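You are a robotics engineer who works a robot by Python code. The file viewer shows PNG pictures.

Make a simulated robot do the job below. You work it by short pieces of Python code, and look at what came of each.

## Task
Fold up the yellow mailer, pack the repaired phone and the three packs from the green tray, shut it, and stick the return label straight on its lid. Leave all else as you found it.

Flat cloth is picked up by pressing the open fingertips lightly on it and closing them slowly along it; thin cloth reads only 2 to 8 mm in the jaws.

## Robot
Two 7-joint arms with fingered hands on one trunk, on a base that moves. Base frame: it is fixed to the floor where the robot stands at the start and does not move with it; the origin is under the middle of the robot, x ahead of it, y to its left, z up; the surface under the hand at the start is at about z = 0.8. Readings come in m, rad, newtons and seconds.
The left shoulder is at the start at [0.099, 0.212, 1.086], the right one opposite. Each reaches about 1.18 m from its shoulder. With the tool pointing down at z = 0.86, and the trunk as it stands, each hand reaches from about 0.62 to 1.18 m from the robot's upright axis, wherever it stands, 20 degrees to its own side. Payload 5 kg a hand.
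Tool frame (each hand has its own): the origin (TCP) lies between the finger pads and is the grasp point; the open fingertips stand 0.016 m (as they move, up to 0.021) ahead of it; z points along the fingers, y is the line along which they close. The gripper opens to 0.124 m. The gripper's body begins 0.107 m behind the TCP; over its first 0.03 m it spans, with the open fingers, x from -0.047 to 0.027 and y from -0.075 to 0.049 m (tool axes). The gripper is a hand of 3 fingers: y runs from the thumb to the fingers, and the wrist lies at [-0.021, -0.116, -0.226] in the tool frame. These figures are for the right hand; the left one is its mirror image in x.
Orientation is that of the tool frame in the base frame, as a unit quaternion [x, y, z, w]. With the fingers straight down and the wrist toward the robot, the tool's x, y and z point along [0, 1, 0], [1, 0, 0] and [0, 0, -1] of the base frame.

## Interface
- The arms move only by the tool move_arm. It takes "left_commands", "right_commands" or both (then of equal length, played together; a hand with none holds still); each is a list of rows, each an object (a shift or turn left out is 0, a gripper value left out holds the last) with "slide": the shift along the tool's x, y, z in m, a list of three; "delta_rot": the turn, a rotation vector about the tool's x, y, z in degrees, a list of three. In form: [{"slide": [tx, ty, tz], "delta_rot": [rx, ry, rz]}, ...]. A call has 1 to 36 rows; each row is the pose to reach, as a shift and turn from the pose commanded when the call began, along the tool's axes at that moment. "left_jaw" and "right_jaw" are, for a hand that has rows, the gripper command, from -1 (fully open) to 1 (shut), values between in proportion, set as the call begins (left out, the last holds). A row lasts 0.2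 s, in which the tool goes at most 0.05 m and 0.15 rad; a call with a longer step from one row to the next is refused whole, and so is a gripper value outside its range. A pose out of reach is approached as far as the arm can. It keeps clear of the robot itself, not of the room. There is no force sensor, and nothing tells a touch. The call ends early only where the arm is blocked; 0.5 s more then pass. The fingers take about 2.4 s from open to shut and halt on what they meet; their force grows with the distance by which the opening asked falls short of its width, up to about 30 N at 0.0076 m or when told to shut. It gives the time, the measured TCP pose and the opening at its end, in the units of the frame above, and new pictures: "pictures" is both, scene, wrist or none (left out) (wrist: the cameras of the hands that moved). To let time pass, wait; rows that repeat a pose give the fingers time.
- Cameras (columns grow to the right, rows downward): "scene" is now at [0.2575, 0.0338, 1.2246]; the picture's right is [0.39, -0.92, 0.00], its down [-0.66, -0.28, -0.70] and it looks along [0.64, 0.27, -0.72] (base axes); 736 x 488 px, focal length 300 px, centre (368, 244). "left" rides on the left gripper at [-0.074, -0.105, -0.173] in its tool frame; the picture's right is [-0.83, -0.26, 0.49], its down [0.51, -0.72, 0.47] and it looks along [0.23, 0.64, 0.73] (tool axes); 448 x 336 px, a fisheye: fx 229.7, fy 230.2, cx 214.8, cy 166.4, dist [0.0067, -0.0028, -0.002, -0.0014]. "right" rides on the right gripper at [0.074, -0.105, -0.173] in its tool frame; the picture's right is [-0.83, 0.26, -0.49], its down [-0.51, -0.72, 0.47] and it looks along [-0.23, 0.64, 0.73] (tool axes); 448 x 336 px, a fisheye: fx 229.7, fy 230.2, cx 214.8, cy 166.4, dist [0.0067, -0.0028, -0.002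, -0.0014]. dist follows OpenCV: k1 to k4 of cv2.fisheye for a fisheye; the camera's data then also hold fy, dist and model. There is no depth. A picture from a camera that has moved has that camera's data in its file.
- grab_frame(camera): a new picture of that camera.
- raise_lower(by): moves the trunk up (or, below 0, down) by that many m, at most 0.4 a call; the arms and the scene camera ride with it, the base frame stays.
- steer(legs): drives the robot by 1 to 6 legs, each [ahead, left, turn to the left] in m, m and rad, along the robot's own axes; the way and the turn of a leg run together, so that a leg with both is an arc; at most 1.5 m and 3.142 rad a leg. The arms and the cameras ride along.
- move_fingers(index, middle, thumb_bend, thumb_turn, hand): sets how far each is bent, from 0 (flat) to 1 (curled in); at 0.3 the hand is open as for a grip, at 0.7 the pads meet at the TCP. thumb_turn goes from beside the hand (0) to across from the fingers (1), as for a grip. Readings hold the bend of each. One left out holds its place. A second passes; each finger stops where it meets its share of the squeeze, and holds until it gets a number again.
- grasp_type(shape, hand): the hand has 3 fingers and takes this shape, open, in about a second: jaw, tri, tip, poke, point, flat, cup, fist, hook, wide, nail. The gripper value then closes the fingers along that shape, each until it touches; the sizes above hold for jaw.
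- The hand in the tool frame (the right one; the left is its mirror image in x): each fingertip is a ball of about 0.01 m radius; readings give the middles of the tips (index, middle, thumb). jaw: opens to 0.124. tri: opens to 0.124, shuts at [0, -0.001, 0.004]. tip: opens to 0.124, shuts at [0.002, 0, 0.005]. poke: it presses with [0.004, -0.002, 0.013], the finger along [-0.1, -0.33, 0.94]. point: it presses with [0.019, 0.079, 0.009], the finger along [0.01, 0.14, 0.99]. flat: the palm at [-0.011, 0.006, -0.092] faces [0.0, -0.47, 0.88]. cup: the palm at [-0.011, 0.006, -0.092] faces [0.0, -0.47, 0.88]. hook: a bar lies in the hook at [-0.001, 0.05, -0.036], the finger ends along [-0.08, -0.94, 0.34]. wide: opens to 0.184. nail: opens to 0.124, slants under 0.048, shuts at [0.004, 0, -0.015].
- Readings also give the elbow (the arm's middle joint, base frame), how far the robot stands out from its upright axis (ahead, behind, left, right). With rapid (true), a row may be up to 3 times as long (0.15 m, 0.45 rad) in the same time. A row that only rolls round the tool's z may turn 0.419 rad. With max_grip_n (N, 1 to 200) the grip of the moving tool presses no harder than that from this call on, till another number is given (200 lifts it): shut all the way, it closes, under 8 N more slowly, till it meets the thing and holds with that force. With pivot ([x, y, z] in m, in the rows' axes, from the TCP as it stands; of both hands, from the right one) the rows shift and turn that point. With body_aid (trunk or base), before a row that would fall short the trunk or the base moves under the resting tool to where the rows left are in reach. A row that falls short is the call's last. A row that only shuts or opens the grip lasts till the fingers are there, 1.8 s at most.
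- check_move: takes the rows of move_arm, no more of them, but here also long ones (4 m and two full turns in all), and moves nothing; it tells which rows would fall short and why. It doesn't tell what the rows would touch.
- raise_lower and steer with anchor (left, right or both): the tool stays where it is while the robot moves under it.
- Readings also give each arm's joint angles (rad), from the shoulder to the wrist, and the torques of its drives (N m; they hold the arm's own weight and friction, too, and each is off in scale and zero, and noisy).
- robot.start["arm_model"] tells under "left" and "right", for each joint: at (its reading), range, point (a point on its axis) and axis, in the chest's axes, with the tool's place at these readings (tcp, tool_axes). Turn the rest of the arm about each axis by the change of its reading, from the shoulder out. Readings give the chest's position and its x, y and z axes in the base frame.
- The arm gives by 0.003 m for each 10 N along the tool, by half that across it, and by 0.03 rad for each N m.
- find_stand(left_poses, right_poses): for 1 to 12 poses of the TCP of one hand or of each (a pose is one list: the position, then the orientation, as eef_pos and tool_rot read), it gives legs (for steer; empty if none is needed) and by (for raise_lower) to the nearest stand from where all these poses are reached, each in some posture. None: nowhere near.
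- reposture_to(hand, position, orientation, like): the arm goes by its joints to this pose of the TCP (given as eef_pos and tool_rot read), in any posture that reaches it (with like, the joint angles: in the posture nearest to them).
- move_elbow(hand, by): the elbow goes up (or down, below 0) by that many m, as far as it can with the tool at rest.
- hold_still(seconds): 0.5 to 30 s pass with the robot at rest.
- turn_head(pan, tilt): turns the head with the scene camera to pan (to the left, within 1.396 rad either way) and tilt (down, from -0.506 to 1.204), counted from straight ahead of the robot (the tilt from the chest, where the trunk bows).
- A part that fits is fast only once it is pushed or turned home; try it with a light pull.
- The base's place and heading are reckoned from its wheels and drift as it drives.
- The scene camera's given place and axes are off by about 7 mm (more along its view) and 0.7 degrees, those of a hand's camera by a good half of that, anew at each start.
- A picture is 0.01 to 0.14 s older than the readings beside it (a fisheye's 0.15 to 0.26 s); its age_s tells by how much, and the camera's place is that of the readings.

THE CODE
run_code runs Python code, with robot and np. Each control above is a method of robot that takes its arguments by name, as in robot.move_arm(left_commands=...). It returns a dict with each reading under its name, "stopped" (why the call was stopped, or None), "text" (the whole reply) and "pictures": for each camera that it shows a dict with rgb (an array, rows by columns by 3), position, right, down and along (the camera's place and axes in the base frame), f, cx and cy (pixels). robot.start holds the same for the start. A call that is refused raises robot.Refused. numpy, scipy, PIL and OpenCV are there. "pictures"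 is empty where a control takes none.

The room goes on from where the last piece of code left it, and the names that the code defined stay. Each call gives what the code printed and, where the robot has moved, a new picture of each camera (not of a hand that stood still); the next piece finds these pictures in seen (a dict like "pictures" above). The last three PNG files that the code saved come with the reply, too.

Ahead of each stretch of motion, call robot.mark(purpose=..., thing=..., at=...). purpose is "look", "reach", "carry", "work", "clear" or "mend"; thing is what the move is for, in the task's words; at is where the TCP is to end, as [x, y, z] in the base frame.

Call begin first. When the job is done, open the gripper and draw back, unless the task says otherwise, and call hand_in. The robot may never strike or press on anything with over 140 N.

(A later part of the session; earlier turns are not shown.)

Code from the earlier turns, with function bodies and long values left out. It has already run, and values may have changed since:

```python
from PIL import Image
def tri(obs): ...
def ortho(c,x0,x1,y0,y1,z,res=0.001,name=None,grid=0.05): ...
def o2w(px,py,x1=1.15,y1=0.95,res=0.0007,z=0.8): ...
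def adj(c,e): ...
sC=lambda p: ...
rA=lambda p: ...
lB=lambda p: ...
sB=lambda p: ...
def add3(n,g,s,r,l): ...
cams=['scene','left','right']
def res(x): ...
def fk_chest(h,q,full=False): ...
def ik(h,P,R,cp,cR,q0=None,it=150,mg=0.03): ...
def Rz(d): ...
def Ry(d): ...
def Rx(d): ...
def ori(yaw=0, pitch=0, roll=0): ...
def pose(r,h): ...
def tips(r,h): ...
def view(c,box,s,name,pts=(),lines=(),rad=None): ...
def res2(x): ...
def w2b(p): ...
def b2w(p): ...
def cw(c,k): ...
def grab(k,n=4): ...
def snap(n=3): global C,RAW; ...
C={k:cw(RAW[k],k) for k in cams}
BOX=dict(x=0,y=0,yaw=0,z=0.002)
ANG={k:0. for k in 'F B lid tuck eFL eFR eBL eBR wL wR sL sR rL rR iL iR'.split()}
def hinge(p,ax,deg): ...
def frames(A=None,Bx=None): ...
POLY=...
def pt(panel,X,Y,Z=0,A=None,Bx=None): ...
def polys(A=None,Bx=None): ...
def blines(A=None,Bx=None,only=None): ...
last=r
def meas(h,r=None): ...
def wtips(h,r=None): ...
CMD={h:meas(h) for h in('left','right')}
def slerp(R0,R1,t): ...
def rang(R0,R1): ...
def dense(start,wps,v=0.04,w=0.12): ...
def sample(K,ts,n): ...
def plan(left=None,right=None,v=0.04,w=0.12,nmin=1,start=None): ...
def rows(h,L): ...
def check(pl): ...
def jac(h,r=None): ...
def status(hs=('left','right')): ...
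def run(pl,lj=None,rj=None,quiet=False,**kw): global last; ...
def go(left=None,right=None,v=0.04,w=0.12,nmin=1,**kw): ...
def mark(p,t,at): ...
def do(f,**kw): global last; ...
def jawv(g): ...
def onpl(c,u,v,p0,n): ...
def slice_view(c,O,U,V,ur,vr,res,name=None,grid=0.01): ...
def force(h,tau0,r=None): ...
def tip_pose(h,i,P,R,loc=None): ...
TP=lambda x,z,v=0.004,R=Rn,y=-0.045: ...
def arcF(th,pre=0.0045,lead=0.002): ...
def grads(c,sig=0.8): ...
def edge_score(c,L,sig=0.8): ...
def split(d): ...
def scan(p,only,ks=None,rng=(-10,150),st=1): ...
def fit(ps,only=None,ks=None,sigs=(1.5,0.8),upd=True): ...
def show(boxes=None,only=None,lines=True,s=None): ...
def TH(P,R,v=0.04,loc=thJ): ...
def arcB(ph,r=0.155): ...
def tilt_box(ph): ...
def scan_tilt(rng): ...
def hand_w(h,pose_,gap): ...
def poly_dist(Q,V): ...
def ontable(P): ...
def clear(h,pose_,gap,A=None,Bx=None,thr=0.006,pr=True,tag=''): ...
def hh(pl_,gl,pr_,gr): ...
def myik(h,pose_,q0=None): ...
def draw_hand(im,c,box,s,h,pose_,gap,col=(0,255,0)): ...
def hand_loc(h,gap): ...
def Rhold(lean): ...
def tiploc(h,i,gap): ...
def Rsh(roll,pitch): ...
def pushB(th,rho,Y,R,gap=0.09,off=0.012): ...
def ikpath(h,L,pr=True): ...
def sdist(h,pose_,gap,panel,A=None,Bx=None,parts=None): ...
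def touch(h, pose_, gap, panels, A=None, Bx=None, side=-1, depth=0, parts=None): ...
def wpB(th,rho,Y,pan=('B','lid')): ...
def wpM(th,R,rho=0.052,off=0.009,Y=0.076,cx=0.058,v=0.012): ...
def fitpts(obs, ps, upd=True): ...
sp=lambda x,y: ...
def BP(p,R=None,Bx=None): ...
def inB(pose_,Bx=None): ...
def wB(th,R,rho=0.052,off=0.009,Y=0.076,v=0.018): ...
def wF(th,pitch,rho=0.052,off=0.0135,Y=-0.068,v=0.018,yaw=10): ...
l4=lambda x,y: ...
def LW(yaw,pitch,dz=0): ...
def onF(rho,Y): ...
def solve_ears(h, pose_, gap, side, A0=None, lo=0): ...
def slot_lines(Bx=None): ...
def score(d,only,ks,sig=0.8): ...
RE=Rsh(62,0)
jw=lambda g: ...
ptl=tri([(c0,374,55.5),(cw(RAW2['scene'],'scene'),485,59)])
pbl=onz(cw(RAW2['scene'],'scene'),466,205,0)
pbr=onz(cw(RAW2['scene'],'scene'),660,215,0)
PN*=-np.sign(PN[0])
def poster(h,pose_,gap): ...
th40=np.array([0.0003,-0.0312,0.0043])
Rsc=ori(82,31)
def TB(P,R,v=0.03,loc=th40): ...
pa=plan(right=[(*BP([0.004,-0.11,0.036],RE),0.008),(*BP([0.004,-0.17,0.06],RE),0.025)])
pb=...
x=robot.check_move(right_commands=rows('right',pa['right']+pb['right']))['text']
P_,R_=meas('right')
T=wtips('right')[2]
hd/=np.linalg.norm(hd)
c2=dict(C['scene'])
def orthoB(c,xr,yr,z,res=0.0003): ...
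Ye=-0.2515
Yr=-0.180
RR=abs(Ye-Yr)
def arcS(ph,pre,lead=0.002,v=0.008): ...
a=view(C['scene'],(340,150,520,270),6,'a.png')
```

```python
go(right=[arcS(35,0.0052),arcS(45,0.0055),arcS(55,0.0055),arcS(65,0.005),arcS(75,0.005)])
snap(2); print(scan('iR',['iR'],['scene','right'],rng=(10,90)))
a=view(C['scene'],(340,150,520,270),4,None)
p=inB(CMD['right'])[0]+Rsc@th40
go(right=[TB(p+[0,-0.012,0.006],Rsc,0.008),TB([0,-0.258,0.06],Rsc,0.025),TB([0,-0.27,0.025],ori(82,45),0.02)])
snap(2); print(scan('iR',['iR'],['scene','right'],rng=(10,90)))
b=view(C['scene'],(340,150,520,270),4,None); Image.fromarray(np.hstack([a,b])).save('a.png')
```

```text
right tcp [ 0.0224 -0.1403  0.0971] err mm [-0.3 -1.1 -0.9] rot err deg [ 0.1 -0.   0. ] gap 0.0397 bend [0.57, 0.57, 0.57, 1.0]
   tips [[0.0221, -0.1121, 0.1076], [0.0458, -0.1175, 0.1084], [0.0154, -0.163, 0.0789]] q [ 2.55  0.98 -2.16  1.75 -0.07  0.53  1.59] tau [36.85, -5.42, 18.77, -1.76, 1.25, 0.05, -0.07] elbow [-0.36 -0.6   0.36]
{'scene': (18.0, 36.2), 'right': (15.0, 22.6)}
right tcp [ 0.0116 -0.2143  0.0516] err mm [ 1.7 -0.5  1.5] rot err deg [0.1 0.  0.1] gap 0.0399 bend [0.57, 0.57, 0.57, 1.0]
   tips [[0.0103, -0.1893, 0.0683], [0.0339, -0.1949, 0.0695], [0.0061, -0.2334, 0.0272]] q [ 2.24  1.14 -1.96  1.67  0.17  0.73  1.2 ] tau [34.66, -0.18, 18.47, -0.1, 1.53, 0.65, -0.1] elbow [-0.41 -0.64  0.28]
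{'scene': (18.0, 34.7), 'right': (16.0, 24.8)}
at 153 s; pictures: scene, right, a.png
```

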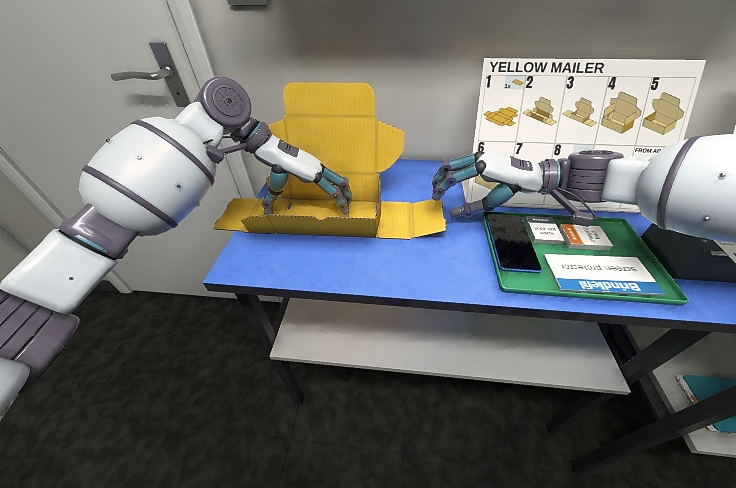

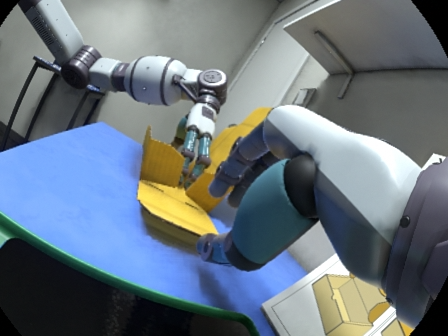

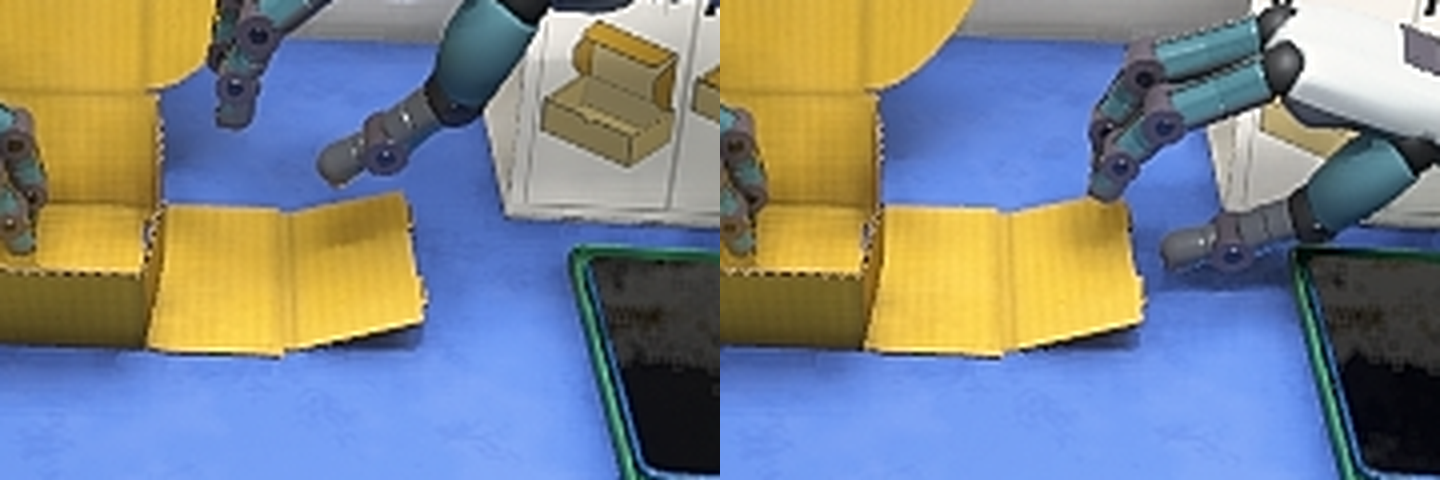

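```python
def side_state(n,s,ph): return {'s'+n:s,'r'+n:ph/2,'i'+n:ph/2}
def side_pt(n,s,ph,rho,off,X=0):
    sg=1 if n=='L' else -1
    return pt('i'+n,X,sg*(0.183+rho),-off,side_state(n,s,ph),dict(x=0,y=0,yaw=0))
R45=ori(82,45); R40=ori(82,40)
ANG.update(eFR=85,eBR=86)
ST=[(15,28),(30,32),(50,38),(70,42),(86,48),(90,70),(90,90)]
for s,ph in ST:
    P=side_pt('R',s,ph,0.043,0.0145); p=TB(P,R45)[:2]; print(s,ph,P,clear('right',p,0.04,side_state('R',s,ph),pr=False),hh(CMD['left'],.15,p,.04))
mark('work','yellow mailer',TB(side_pt('R',70,42,0.043,0.0145),R45)[0])
W=[TB([0,-0.266,0.0125],R40,0.008),TB([0,-0.25,0.0125],R40,0.005),TB([0,-0.236,0.019],R40,0.006),TB(side_pt('R',15,28,0.043,0.0145),R45,0.012),TB(side_pt('R',30,32,0.043,0.0145),R45,0.016)]
go(right=W); snap(2)
def scan2(n,ks=('scene','right'),sr=range(0,100,2),pr=range(0,130,3)):
    return max((round(score(side_state(n,s,p),['s'+n,'i'+n],ks),1),s,p) for s in sr for p in pr)
print(scan2('R',sr=range(0,50,2),pr=range(9,80,3)))
view(C['scene'],(320,130,520,270),6,'a.png');
```

```text
15 28 [ 0.     -0.2212  0.0426] ['th3-iR(out) -0'] ('ix3', 'ix3', 0.148)
30 32 [ 0.     -0.2048  0.0729] ['th3-iR(out) -0'] ('md2', 'md3', 0.146)
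50 38 [ 0.     -0.1704  0.1037] ['th3-iR(out) 0'] ('palm', 'md3', 0.13)
70 42 [ 0.     -0.1288  0.1187] ['th3-iR(out) 0'] ('palm', 'md3', 0.102)
86 48 [ 0.     -0.0914  0.1179] ['th3-iR(out) 0'] ('palm', 'md3', 0.075)
90 70 [ 0.     -0.069   0.1046] ['th3-iR(out) 0'] ('palm', 'ix3', 0.05)
90 90 [ 0.     -0.0606  0.0899] ['th3-iR(out) 0'] ('palm', 'ix3', 0.033)
right tcp [ 0.0215 -0.1482  0.0971] err mm [ 1.3  1.2 -0.9] rot err deg [-0.1 -0.2  0.1] gap 0.0399 bend [0.57, 0.57, 0.57, 1.0]
   tips [[0.0203, -0.1232, 0.1137], [0.0439, -0.1287, 0.115], [0.0158, -0.1669, 0.0729]] q [ 2.28  1.07 -1.92  1.73  0.15  0.61  1.28] tau [35.49, -2.02, 19.54, 0.27, 1.64, 0.63, -0.06] elbow [-0.38 -0.62  0.3 ]
(np.float64(158.0), 24, 42)
at 156 s; pictures: scene, right, a.png
```

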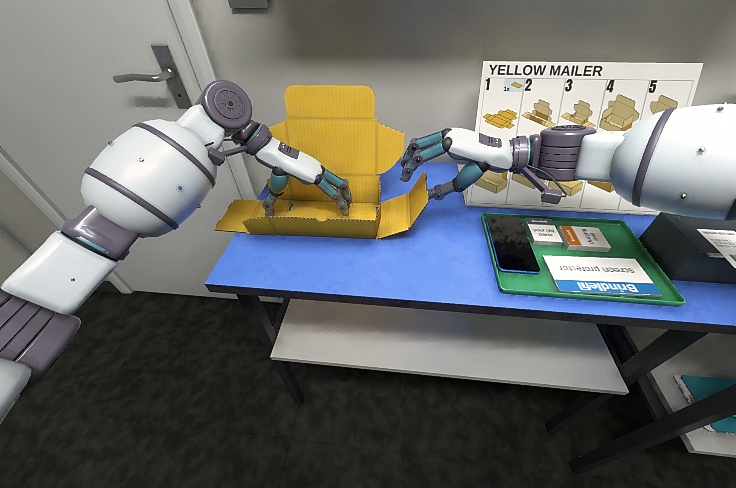

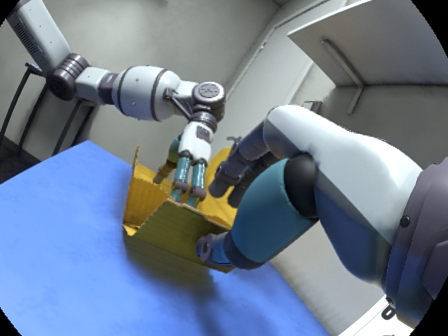

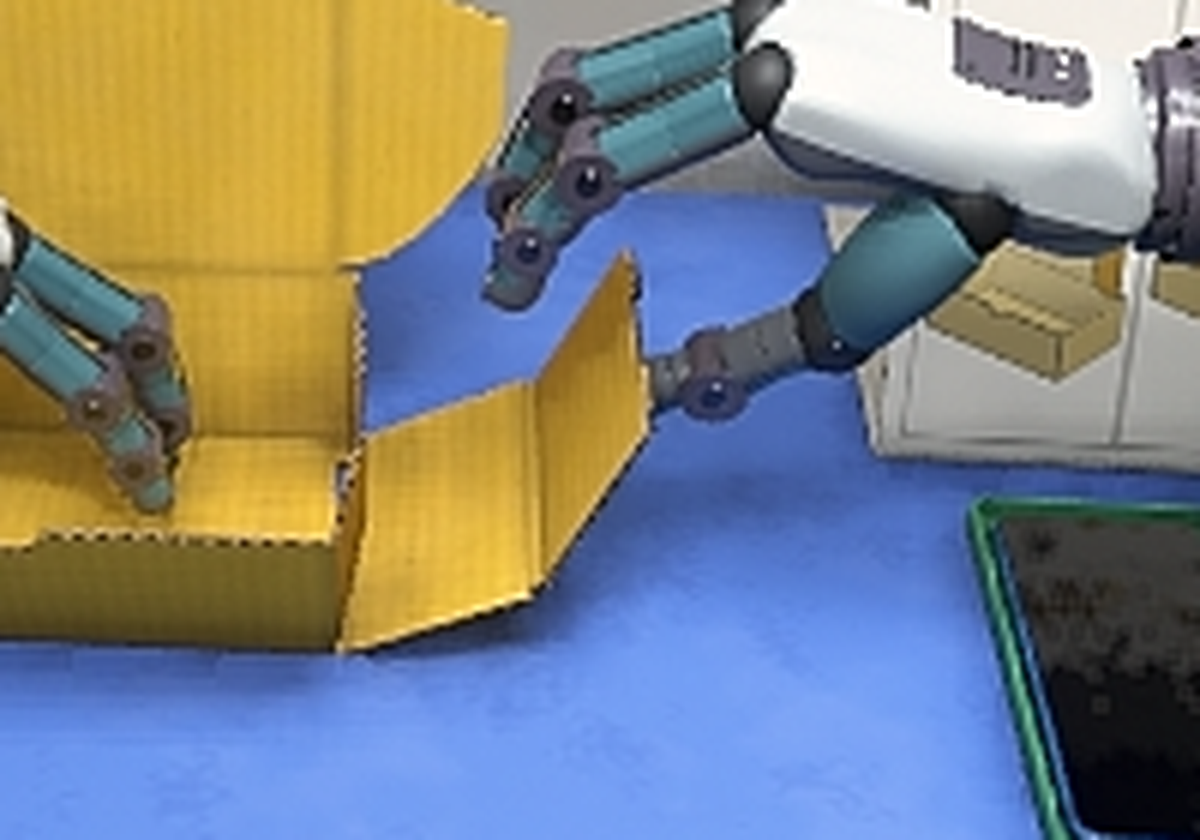

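```python
snap()
print(scan2('R'))
ANG.update(side_state('R',24,42))
show()
status()
```

```text
(np.float64(157.9), 24, 39)
left tcp [0.0636 0.0853 0.0079] err mm [ 0.1 -3.8  6.4] rot err deg [-2.3 -0.4  0.2] gap 0.1487 bend [0.25, 0.24, 0.0, 1.0]
   tips [[0.0533, 0.0022, 0.0133], [0.0765, 0.0006, 0.0118], [0.0666, 0.1701, 0.012]] q [ 1.69  0.52 -0.83  1.42  1.57 -1.51 -0.91] tau [26.03, 5.94, 8.93, 7.77, -1.01, -0.84, 0.15] elbow [-0.28  0.42  0.1 ]
right tcp [ 0.0215 -0.1482  0.0971] err mm [ 1.3  1.2 -0.9] rot err deg [-0.1 -0.2  0.1] gap 0.0399 bend [0.57, 0.57, 0.57, 1.0]
   tips [[0.0203, -0.1232, 0.1137], [0.0439, -0.1287, 0.115], [0.0158, -0.1669, 0.0729]] q [ 2.28  1.07 -1.92  1.73  0.15  0.61  1.28] tau [35.49, -2.02, 19.54, 0.27, 1.64, 0.63, -0.06] elbow [-0.38 -0.62  0.3 ]
at 156 s; pictures: a.png, b.png, c.png
```

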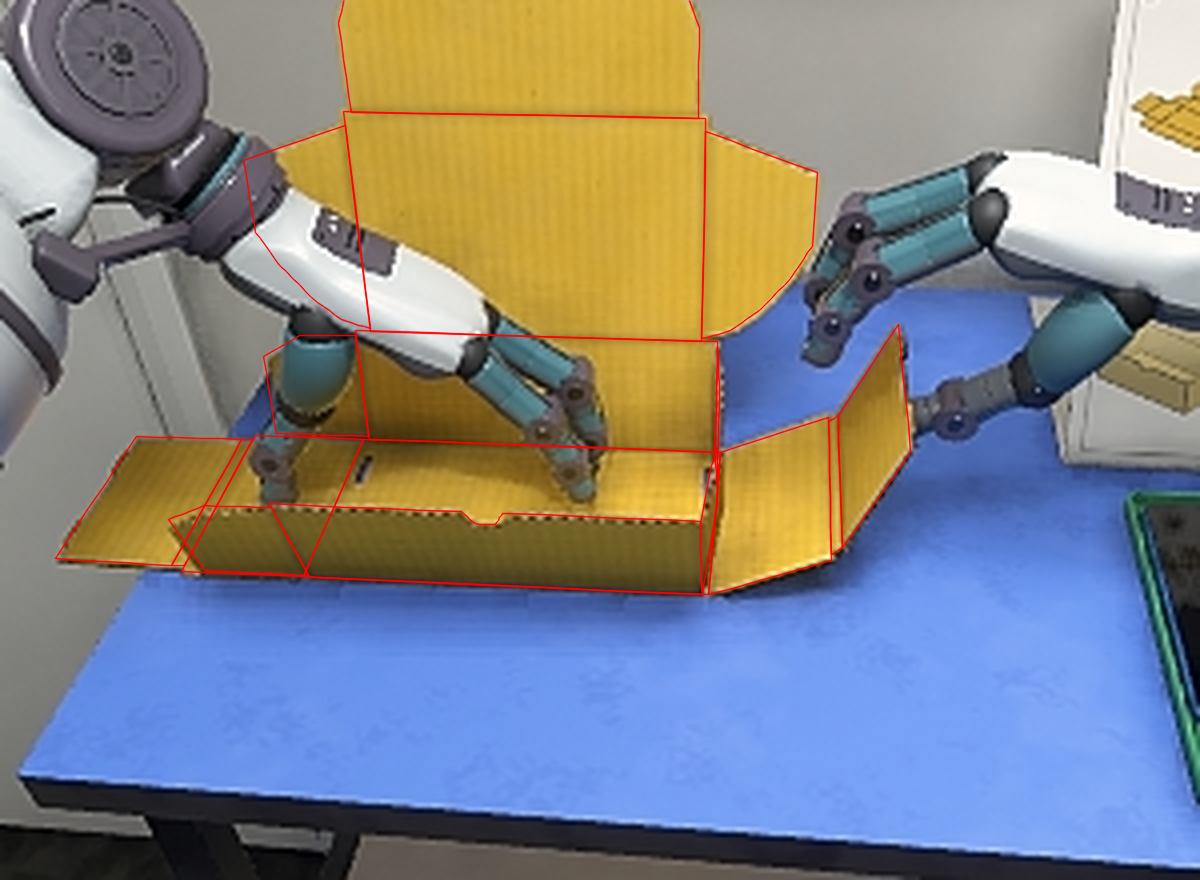

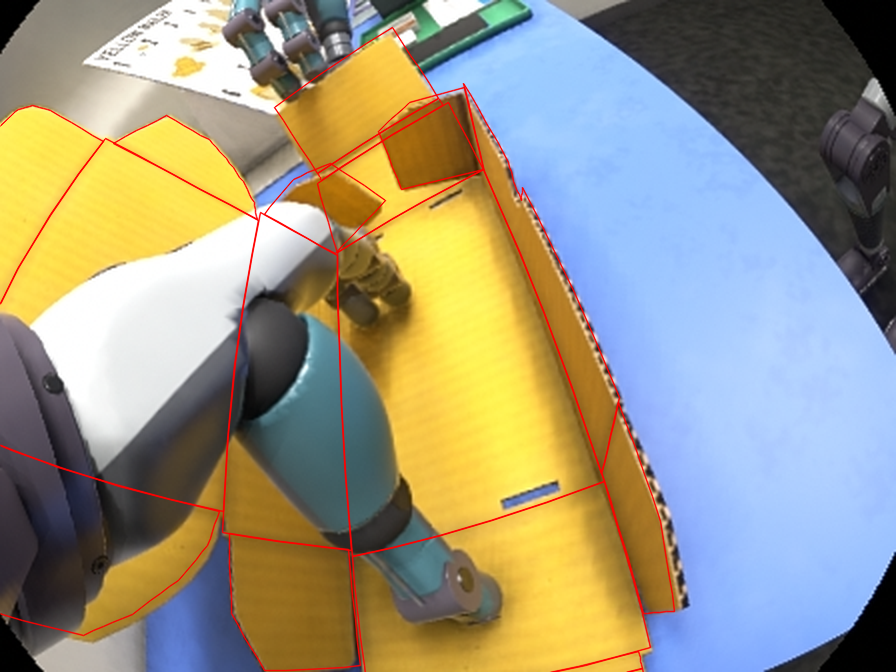

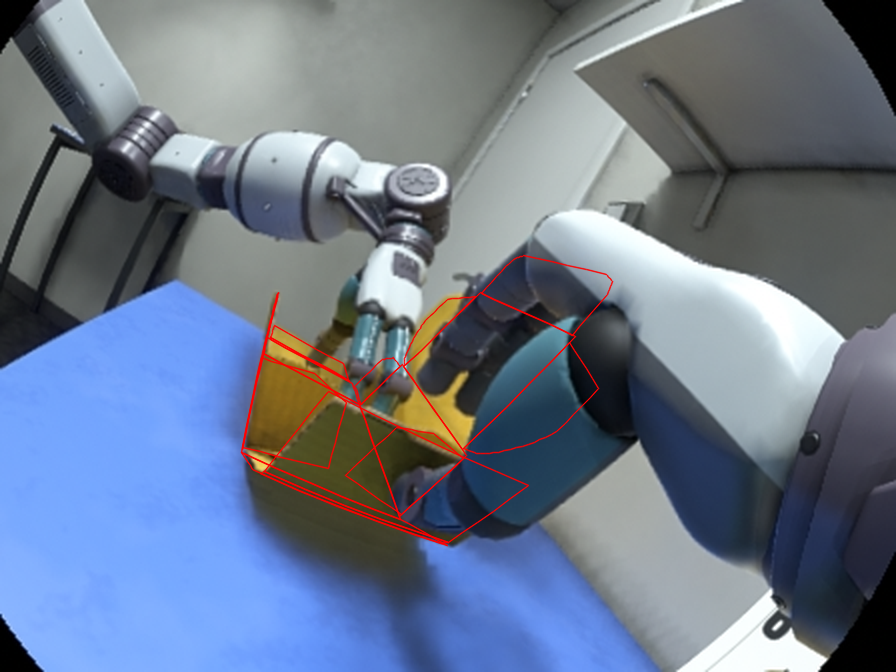

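```python
wp=[TB(side_pt('R',s,ph,0.043,0.0145),R45) for s,ph in [(40,36),(50,38),(60,40),(70,42),(78,45),(86,48)]]
pl=plan(right=wp)
print(len(pl['right'])); ikpath('right',pl['right'])
for (s,ph),w_ in zip([(40,36),(50,38),(60,40),(70,42),(78,45),(86,48)],wp):
    clear('right',w_[:2],0.04,side_state('R',s,ph),tag=str((s,ph))); print(hh(CMD['left'],0.15,w_[:2],0.04))
mark('work','yellow mailer: right side wall',wp[-1][0])
run(pl)
snap(); r=scan2('R'); print(r); ANG.update(side_state('R',r[1],r[2])); show()
```

```text
5
right end q [ 2.32  0.91 -1.88  1.76  0.19  0.43  1.34] worst 0 elbow [-0.33 -0.57  0.32]
(40, 36) right ['th3-iR(out) 0']
('md1', 'md3', 0.14)
(50, 38) right ['th3-iR(out) 0']
('palm', 'md3', 0.13)
(60, 40) right ['th3-iR(out) 0']
('palm', 'md3', 0.116)
(70, 42) right ['th3-iR(out) 0']
('palm', 'md3', 0.102)
(78, 45) right ['th3-iR(out) 0']
('palm', 'md3', 0.089)
(86, 48) right ['th3-iR(out) 0']
('palm', 'md3', 0.075)
right tcp [ 0.0377 -0.0383  0.1434] err mm [-0.5 -0.9  0.4] rot err deg [-0.2 -0.2 -0. ] gap 0.0391 bend [0.57, 0.57, 0.58, 1.0]
   tips [[0.0365, -0.0133, 0.1599], [0.0601, -0.0188, 0.1612], [0.0321, -0.0552, 0.12]] q [ 2.33  0.91 -1.89  1.76  0.19  0.43  1.34] tau [39.36, -1.62, 19.09, -0.77, 1.16, 0.46, 0.1] elbow [-0.32 -0.57  0.32]
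(np.float64(139.1), 88, 39)
at 158 s; pictures: scene, right, a.png, b.png, c.png
```

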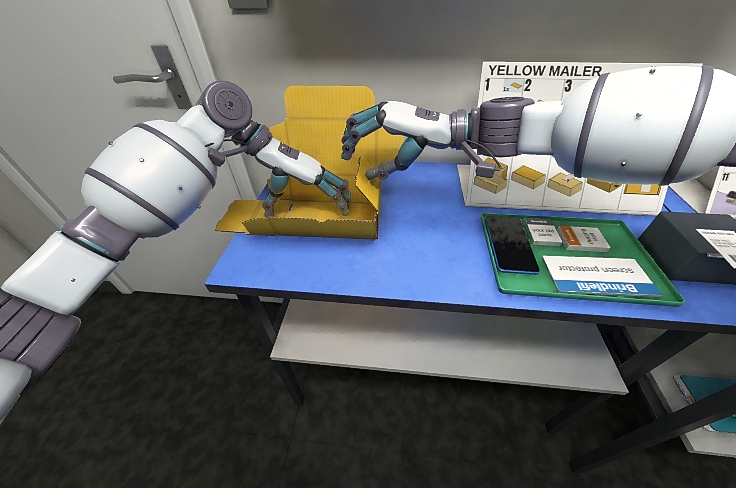

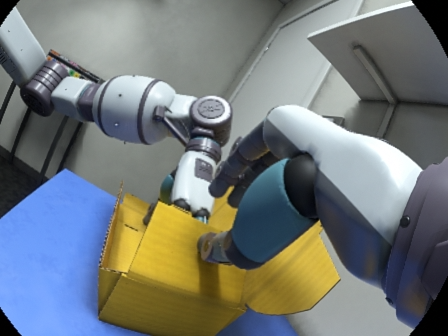

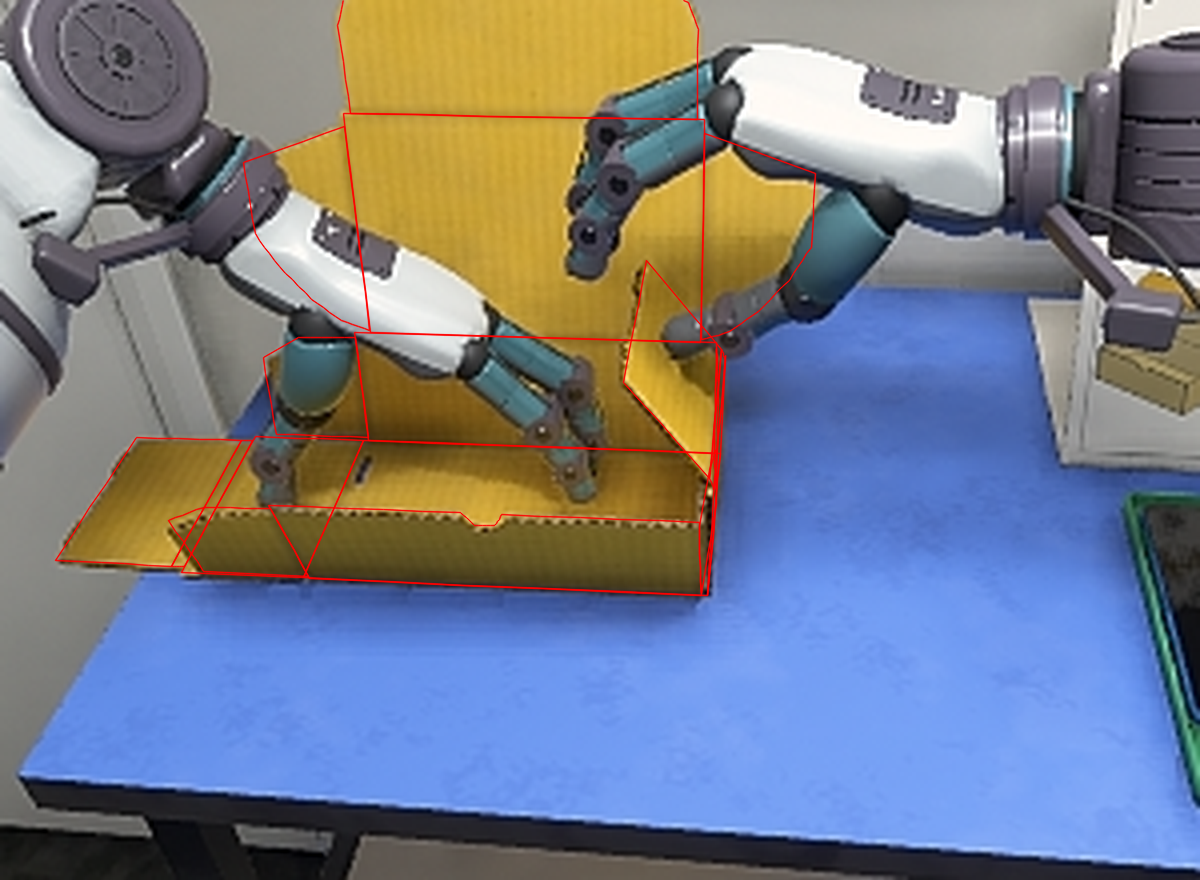

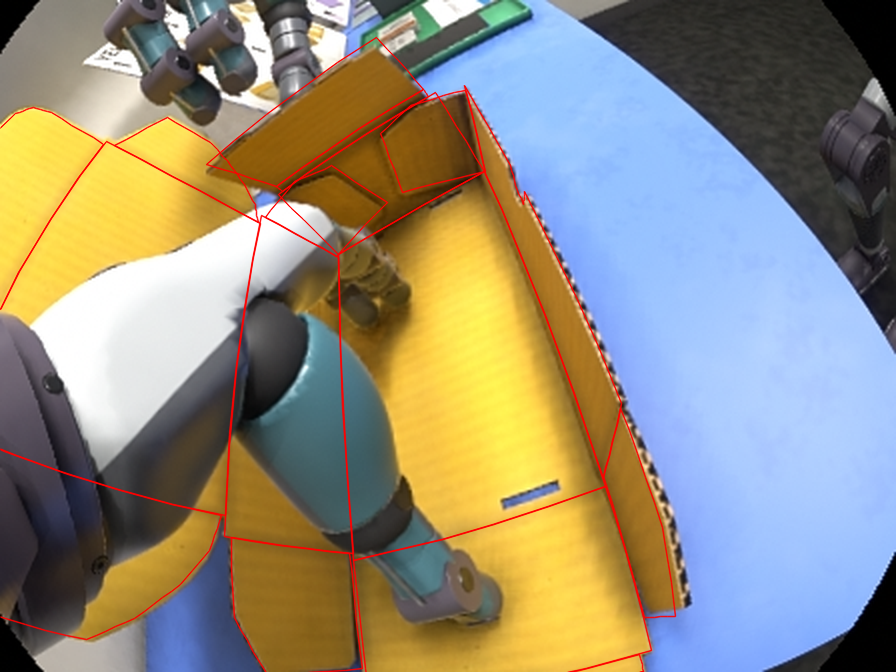

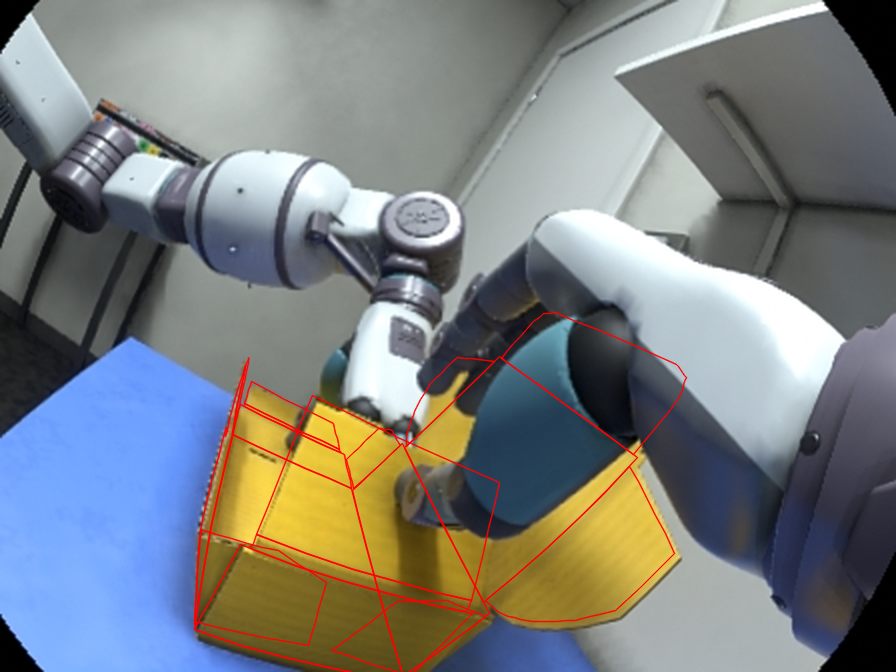

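```python
print(th40)
print({k:np.round(v,4).tolist() for k,v in POLY.items() if k in('eFR','iR','rR','sR','wR','tuck','lid')})
def TP(h,i,gap,P,R,v=0.03):
    loc=tiploc(h,i,gap) if i<3 else (tiploc(h,0,gap)+tiploc(h,1,gap))/2
    return (*BP(np.array(P,float)-R@loc,R),v)
def tipsB(h,pose_,gap):
    Q=Rz(BOX['yaw']).T
    return np.array([Q@(pose_[0]+pose_[1]@tiploc(h,i,gap)-[BOX['x'],BOX['y'],0]) for i in range(3)]).round(4)
for yaw in (82,90):
  print('yaw',yaw)
  for s,ph,rho,pit,g in [(90,60,0.04,35,0.03),(90,75,0.032,22,0.02),(90,90,0.022,5,0.01)]:
    w_=TP('right',2,g,side_pt('R',s,ph,rho,0.0145),ori(yaw,pit))
    clear('right',w_[:2],g,side_state('R',s,ph),tag=str((s,ph))); print('  ',hh(CMD['left'],0.15,w_[:2],g),myik('right',w_[:2]),tipsB('right',w_,g).tolist())
  for s,ph,rho,pit,g in [(90,90,0.05,5,0.05),(90,110,0.05,10,0.055),(90,130,0.048,10,0.05),(90,150,0.046,5,0.04),(90,165,0.045,0,0.025),(90,180,0.045,0,0.012)]:
    w_=TP('right',3,g,side_pt('R',s,ph,rho,0.0145),ori(yaw,pit))
    clear('right',w_[:2],g,side_state('R',s,ph),tag=str((s,ph))); print('  ',hh(CMD['left'],0.15,w_[:2],g),myik('right',w_[:2]),tipsB('right',w_,g).tolist())
```

```text
[ 0.0003 -0.0312  0.0043]
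{'lid': [[0.1285, -0.096], [0.2465, -0.096], [0.2465, 0.096], [0.1285, 0.096]], 'tuck': [[0.2465, -0.092], [0.289, -0.092], [0.301, -0.087], [0.3065, -0.074], [0.3065, 0.074], [0.301, 0.087], [0.289, 0.092], [0.2465, 0.092]], 'eFR': [[-0.0635, -0.105], [-0.0635, -0.1625], [-0.1115, -0.1625], [-0.1245, -0.139], [-0.1255, -0.105]], 'wR': [[0.13, -0.096], [0.135, -0.112], [0.147, -0.128], [0.165, -0.144], [0.183, -0.155], [0.221, -0.155], [0.24, -0.096]], 'sR': [[-0.0615, -0.1085], [-0.0615, -0.176], [0.0615, -0.176], [0.0615, -0.1085]], 'rR': [[-0.057, -0.176], [-0.057, -0.183], [0.057, -0.183], [0.057, -0.176]], 'iR': [[-0.057, -0.183], [-0.056, -0.249], [0.056, -0.249], [0.057, -0.183]]}
yaw 82
(90, 60) right ['th3-iR(out) -1']
   ('palm', 'md3', 0.049) (array([ 2.4967,  0.8164, -2.0817,  1.7482,  0.101 ,  0.3835,  1.5008]), 0.0, array([-0.3 , -0.54,  0.38])) [[-0.002, -0.0343, 0.1365], [0.0218, -0.0377, 0.1365], [-0.0, -0.0776, 0.1091]]
(90, 75) right ['th3-iR(out) -1']
   ('palm', 'md3', 0.035) (array([ 2.698 ,  0.6679, -2.3247,  1.7256,  0.0271,  0.3889,  1.6905]), 0.0, array([-0.29, -0.49,  0.46])) [[-0.0026, -0.0379, 0.1117], [0.0212, -0.0413, 0.1117], [-0.0, -0.0771, 0.0983]]
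(90, 90) right ['th3-iR(out) -1']
   ('palm', 'md2', 0.027) (array([ 2.8543,  0.4441, -2.5356,  1.6712, -0.0813,  0.4669,  1.9412]), 0.0, array([-0.28, -0.4 ,  0.54])) [[-0.0037, -0.0501, 0.0906], [0.0201, -0.0534, 0.0906], [-0.0, -0.0816, 0.0899]]
(90, 90) right ['ix3-iR(out) 2']
   ('palm', 'md2', 0.035) (array([ 2.866 ,  0.4978, -2.5356,  1.7198, -0.1405,  0.4586,  1.9658]), 0.0001, array([-0.29, -0.43,  0.53])) [[-0.0119, -0.0519, 0.0899], [0.0119, -0.0552, 0.0899], [-0.0138, -0.1228, 0.0858]]
(90, 110) right ['th3-eFR(out) 1', 'th3-sR(out) 2', 'md3-iR(out) 2']
   ('ix1', 'ix3', 0.029) (array([ 2.8058,  0.5526, -2.5126,  1.7392, -0.0325,  0.4017,  1.8024]), 0.0, array([-0.29, -0.45,  0.51])) [[-0.0119, -0.0492, 0.071], [0.0119, -0.0525, 0.071], [-0.0144, -0.1243, 0.0599]]
(90, 130) right ['th3-eFR(out) 1', 'th3-sR(out) 2', 'md3-iR(out) 1']
   ('ix2', 'md2', 0.023) (array([ 2.7775,  0.5594, -2.5093,  1.7376, -0.0353,  0.3877,  1.7824]), 0.0, array([-0.28, -0.45,  0.49])) [[-0.0119, -0.0544, 0.0537], [0.0119, -0.0577, 0.0537], [-0.0137, -0.1247, 0.0434]]
(90, 150) right ['th3-eFR(out) 2', 'th3-sR(out) 3', 'md3-iR(out) 1']
   ('ix2', 'md3', 0.022) (array([ 2.7899,  0.5128, -2.5356,  1.7205, -0.1479,  0.408 ,  1.9132]), 0.0001, array([-0.28, -0.43,  0.5 ])) [[-0.0119, -0.0645, 0.0397], [0.0119, -0.0679, 0.0397], [-0.0124, -0.1256, 0.0364]]
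(90, 165) right ['th3-eFR(out) -3', 'th3-sR(out) -2', 'md3-iR(out) 1']
   ('md1', 'md2', 0.022) (array([ 2.7925,  0.4741, -2.5356,  1.6989, -0.2997,  0.445 ,  2.0802]), 0.0, array([-0.27, -0.42,  0.51])) [[-0.0119, -0.0742, 0.0317], [0.0119, -0.0776, 0.0317], [-0.0103, -0.1205, 0.0337]]
(90, 180) right ['th3-eFR(out) -5', 'th3-eBR(out) 6', 'th3-sR(out) -4', 'md3-iR(out) 1']
   ('md2', 'md2', 0.026) (array([ 2.7828,  0.4829, -2.5356,  1.6984, -0.3075,  0.4426,  2.0748]), 0.0001, array([-0.27, -0.42,  0.5 ])) [[-0.0119, -0.0853, 0.0255], [0.0119, -0.0887, 0.0255], [-0.0085, -0.1187, 0.0275]]
yaw 90
(90, 60) right ['th3-iR(out) -1']
   ('palm', 'md3', 0.048) (array([ 2.4787,  0.7818, -2.0722,  1.6593,  0.0818,  0.5685,  1.4797]), 0.0, array([-0.29, -0.53,  0.37])) [[-0.008, -0.035, 0.1365], [0.016, -0.035, 0.1365], [0.0, -0.0776, 0.1091]]
(90, 75) right ['th3-iR(out) -1']
   ('palm', 'md3', 0.035) (array([ 2.6504,  0.6596, -2.2758,  1.6494, -0.0114,  0.5529,  1.6453]), 0.0, array([-0.28, -0.49,  0.44])) [[-0.008, -0.0387, 0.1117], [0.016, -0.0387, 0.1117], [-0.0, -0.0771, 0.0983]]
(90, 90) right ['th3-iR(out) -1']
   ('palm', 'md2', 0.027) (array([ 2.817 ,  0.4512, -2.4979,  1.6174, -0.0836,  0.5879,  1.8293]), 0.0001, array([-0.27, -0.4 ,  0.52])) [[-0.008, -0.0509, 0.0906], [0.016, -0.0509, 0.0906], [-0.0, -0.0816, 0.0899]]
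(90, 90) right ['ix3-iR(out) 2']
   ('palm', 'md2', 0.034) (array([ 2.8276,  0.4932, -2.509 ,  1.6462, -0.1047,  0.5914,  1.8205]), 0.0001, array([-0.28, -0.42,  0.52])) [[-0.012, -0.0536, 0.0899], [0.012, -0.0536, 0.0899], [-0.004, -0.1241, 0.0858]]
(90, 110) right ['th3-sR(out) 3', 'ix3-iR(out) 2']
   ('ix1', 'md2', 0.027) (array([ 2.7469,  0.5641, -2.4482,  1.6568, -0.0905,  0.5541,  1.7434]), 0.0, array([-0.28, -0.45,  0.48])) [[-0.012, -0.0508, 0.071], [0.012, -0.0508, 0.071], [-0.004, -0.1256, 0.0599]]
(90, 130) right ['th3-eFR(out) 4', 'th3-sR(out) 3', 'md3-iR(out) 2']
   ('ix2', 'md2', 0.022) (array([ 2.721 ,  0.5694, -2.4469,  1.6561, -0.0934,  0.5403,  1.7245]), 0.0, array([-0.27, -0.45,  0.47])) [[-0.012, -0.0561, 0.0537], [0.012, -0.0561, 0.0537], [-0.004, -0.1259, 0.0434]]
(90, 150) right ['th3-eFR(out) 4', 'th3-sR(out) 4', 'ix3-iR(out) 2']
   ('ix2', 'md3', 0.02) (array([ 2.7555,  0.5069, -2.5104,  1.649 , -0.1135,  0.5424,  1.7704]), 0.0, array([-0.27, -0.43,  0.49])) [[-0.012, -0.0662, 0.0397], [0.012, -0.0662, 0.0397], [-0.004, -0.1267, 0.0364]]
(90, 165) right ['th3-eFR(out) -1', 'th3-eBR(out) 5', 'th3-sR(out) -1', 'ix3-iR(out) 2']
   ('ix2', 'md2', 0.021) (array([ 2.7736,  0.4566, -2.5356,  1.6382, -0.1947,  0.5557,  1.8713]), 0.0, array([-0.26, -0.41,  0.5 ])) [[-0.012, -0.0759, 0.0317], [0.012, -0.0759, 0.0317], [-0.004, -0.1215, 0.0337]]
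(90, 180) right ['th3-eFR(out) -3', 'th3-eBR(out) 3', 'th3-sR(out) -3', 'md3-iR(out) 2']
   ('ix2', 'md2', 0.025) (array([ 2.765 ,  0.4656, -2.5356,  1.6405, -0.203 ,  0.5517,  1.867 ]), 0.0, array([-0.26, -0.41,  0.5 ])) [[-0.012, -0.087, 0.0255], [0.012, -0.087, 0.0255], [-0.004, -0.1196, 0.0275]]
at 158 s; pictures: none, as the robot has not moved
```

```python
yw=86
A=[TP('right',2,0.015,side_pt('R',s,ph,rho,0.0145),ori(y,pit)) for s,ph,rho,pit,y in [(90,58,0.040,37,83),(90,72,0.030,26,84),(90,88,0.018,12,yw)]]
Bp=[TP('right',3,0.052,[0,-0.058,0.094],ori(yw,8))]
Cp=[TP('right',3,0.052,side_pt('R',90,ph,rho,0.0145),ori(yw,pit)) for ph,rho,pit in [(105,0.046,12),(120,0.047,15),(132,0.048,15)]]
Dp=[TP('right',3,0.035,side_pt('R',90,155,0.046,0.0145),ori(yw,15))]
Ep=[TP('right',3,0.013,side_pt('R',90,180,0.042,0.0135),ori(yw,12))]
for L,g,st in [(A,0.015,[(90,58),(90,72),(90,88)]),(Bp,0.052,[(90,85)]),(Cp,0.052,[(90,105),(90,120),(90,132)]),(Dp,0.035,[(90,155)]),(Ep,0.013,[(90,180)])]:
    for w_,x in zip(L,st):
        clear('right',w_[:2],g,side_state('R',*x),tag=str(x)); print('  ',hh(CMD['left'],0.15,w_[:2],g),tipsB('right',w_,g).tolist())
pl=plan(right=A+Bp+Cp+Dp+Ep); check(pl); ikpath('right',pl['right'])
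print([ (j['range']) for j in robot.start['arm_model']['right']['joints']] if 'joints' in robot.start['arm_model']['right'] else robot.start['arm_model']['right'])
```

```text
(90, 58) right ['th3-iR(out) -1']
   ('palm', 'md3', 0.055) [[-0.0043, -0.0485, 0.1299], [0.0195, -0.0514, 0.1299], [-0.0, -0.0789, 0.1101]]
(90, 72) right ['th3-iR(out) -1']
   ('palm', 'md3', 0.043) [[-0.0045, -0.0468, 0.113], [0.0193, -0.0493, 0.113], [0.0, -0.0803, 0.0992]]
(90, 88) right ['th3-iR(out) -1']
   ('palm', 'md3', 0.032) [[-0.0055, -0.0504, 0.0961], [0.0184, -0.0521, 0.0961], [0.0, -0.0862, 0.0907]]
(90, 85) right ['ix3-iR(out) 2']
   ('palm', 'md2', 0.041) [[-0.012, -0.0572, 0.094], [0.012, -0.0588, 0.094], [-0.009, -0.1297, 0.0859]]
(90, 105) right ['th3-eFR(out) 4', 'th3-sR(out) 3', 'md3-iR(out) 2']
   ('palm', 'md2', 0.034) [[-0.012, -0.0539, 0.0769], [0.012, -0.0556, 0.0769], [-0.009, -0.1257, 0.0637]]
(90, 120) right ['th3-eFR(out) 1', 'th3-sR(out) 2', 'md3-iR(out) 2']
   ('ix1', 'md2', 0.028) [[-0.012, -0.0536, 0.0631], [0.012, -0.0553, 0.0631], [-0.0089, -0.1247, 0.0462]]
(90, 132) right ['th3-eFR(out) 3', 'th3-sR(out) 4', 'md3-iR(out) 2']
   ('ix2', 'md2', 0.024) [[-0.012, -0.0559, 0.052], [0.012, -0.0576, 0.052], [-0.0089, -0.1269, 0.0351]]
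(90, 155) right ['th3-eFR(out) -1', 'th3-sR(out) 0', 'md3-iR(out) 1']
   ('ix2', 'md3', 0.025) [[-0.012, -0.0682, 0.0365], [0.012, -0.0699, 0.0365], [-0.0078, -0.1229, 0.024]]
(90, 180) right ['th3-eFR(out) -3', 'th3-eBR(out) 4', 'th3-sR(out) -2', 'md3-iR(out) 0']
   ('ix3', 'md3', 0.036) [[-0.012, -0.0872, 0.0285], [0.012, -0.0888, 0.0285], [-0.0063, -0.1209, 0.0235]]
every row is in reach
right fingertips at the last pose, as now bent (base frame): [[0.685, 0.506, 0.831], [0.708, 0.512, 0.831], [0.704, 0.451, 0.821]]
right end q [ 2.7   0.62 -2.46  1.7  -0.06  0.45  1.69] worst 0.0001 elbow [-0.28 -0.47  0.46]
{'at': [2.08183, 0.57805, -0.89972, 2.10277, 1.0842, -2.00992, 1.1966], 'range': [[-1.15192, 2.96706], [-0.40143, 2.56563], [-2.56563, 2.56563], [0.03491, 2.51327], [-2.86234, 2.86234], [-2.00713, 2.00713], [-3.00197, 3.00197]], 'point': [[0.02, -0.128, 0.0], [0.02, -0.2117, 0.0], [0.1248, -0.2901, 0.0588], [0.372, -0.4496, 0.223], [0.3519, -0.3355, 0.3115], [0.2585, -0.0825, 0.4436], [0.3111, -0.0825, 0.4277]], 'axis': [[0.0, -1.0, 0.0], [0.4891, 0.0, -0.8722], [0.7305, -0.5464, 0.4097], [-0.6794, -0.5208, 0.5169], [-0.311, 0.8424, 0.44], [0.2697, -0.3656, 0.8908], [0.9571, 0.0, -0.2898]], 'slides': [False, False, False, False, False, False, False], 'tcp': [0.485, -0.0612, 0.3299], 'tool_axes': [[0.0001, 1.0, 0.0001], [0.8074, -0.0001, 0.59], [0.59, 0.0, -0.8074]]}
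at 158 s; pictures: scene
```

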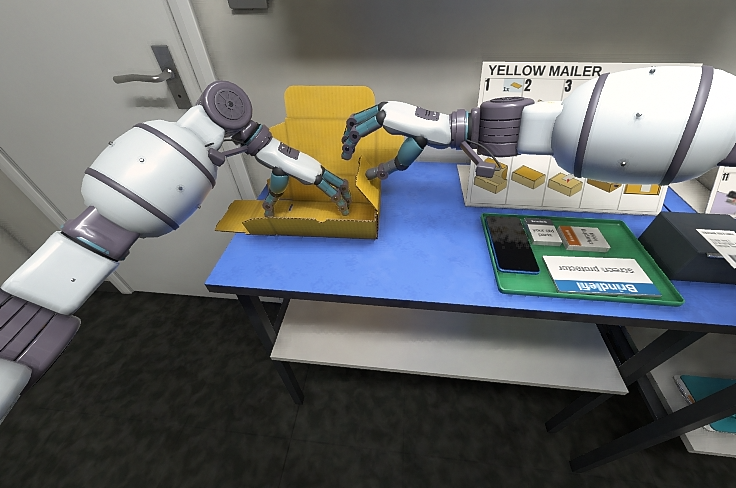

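```python
mark('work','yellow mailer: right inner wall',A[-1][0])
tau0=last['right_joint torques']
go(right=A,w=0.09,rj=jw(0.015))
snap(); r=scan2('R',ks=cams,sr=range(60,104,2),pr=range(40,130,3)); print(r); ANG.update(side_state('R',r[1],r[2])); show()
print(scan('F',['F'],rng=(60,100)),scan('B',['B','lid'],rng=(60,100)))
```

```text
right tcp [ 0.0362 -0.033   0.0995] err mm [-0.8  1.   2.2] rot err deg [-0. -0.  0.] gap 0.0141 bend [0.65, 0.65, 0.66, 1.0]
   tips [[0.0323, -0.0144, 0.0981], [0.0548, -0.0191, 0.0977], [0.0317, -0.0496, 0.0919]] q [ 2.74  0.6  -2.35  1.67 -0.23  0.51  1.94] tau [39.97, -4.18, 13.73, -6.11, 0.52, -0.09, -0.07] elbow [-0.28 -0.47  0.47]
(np.float64(203.9), 82, 97)
{'scene': (72.0, 21.0), 'left': (76.0, 25.2), 'right': (74.0, 29.3)} {'scene': (99.0, 8.2), 'left': (86.0, 7.5), 'right': (93.0, 17.5)}
at 160 s; pictures: scene, right, a.png, b.png, c.png
```

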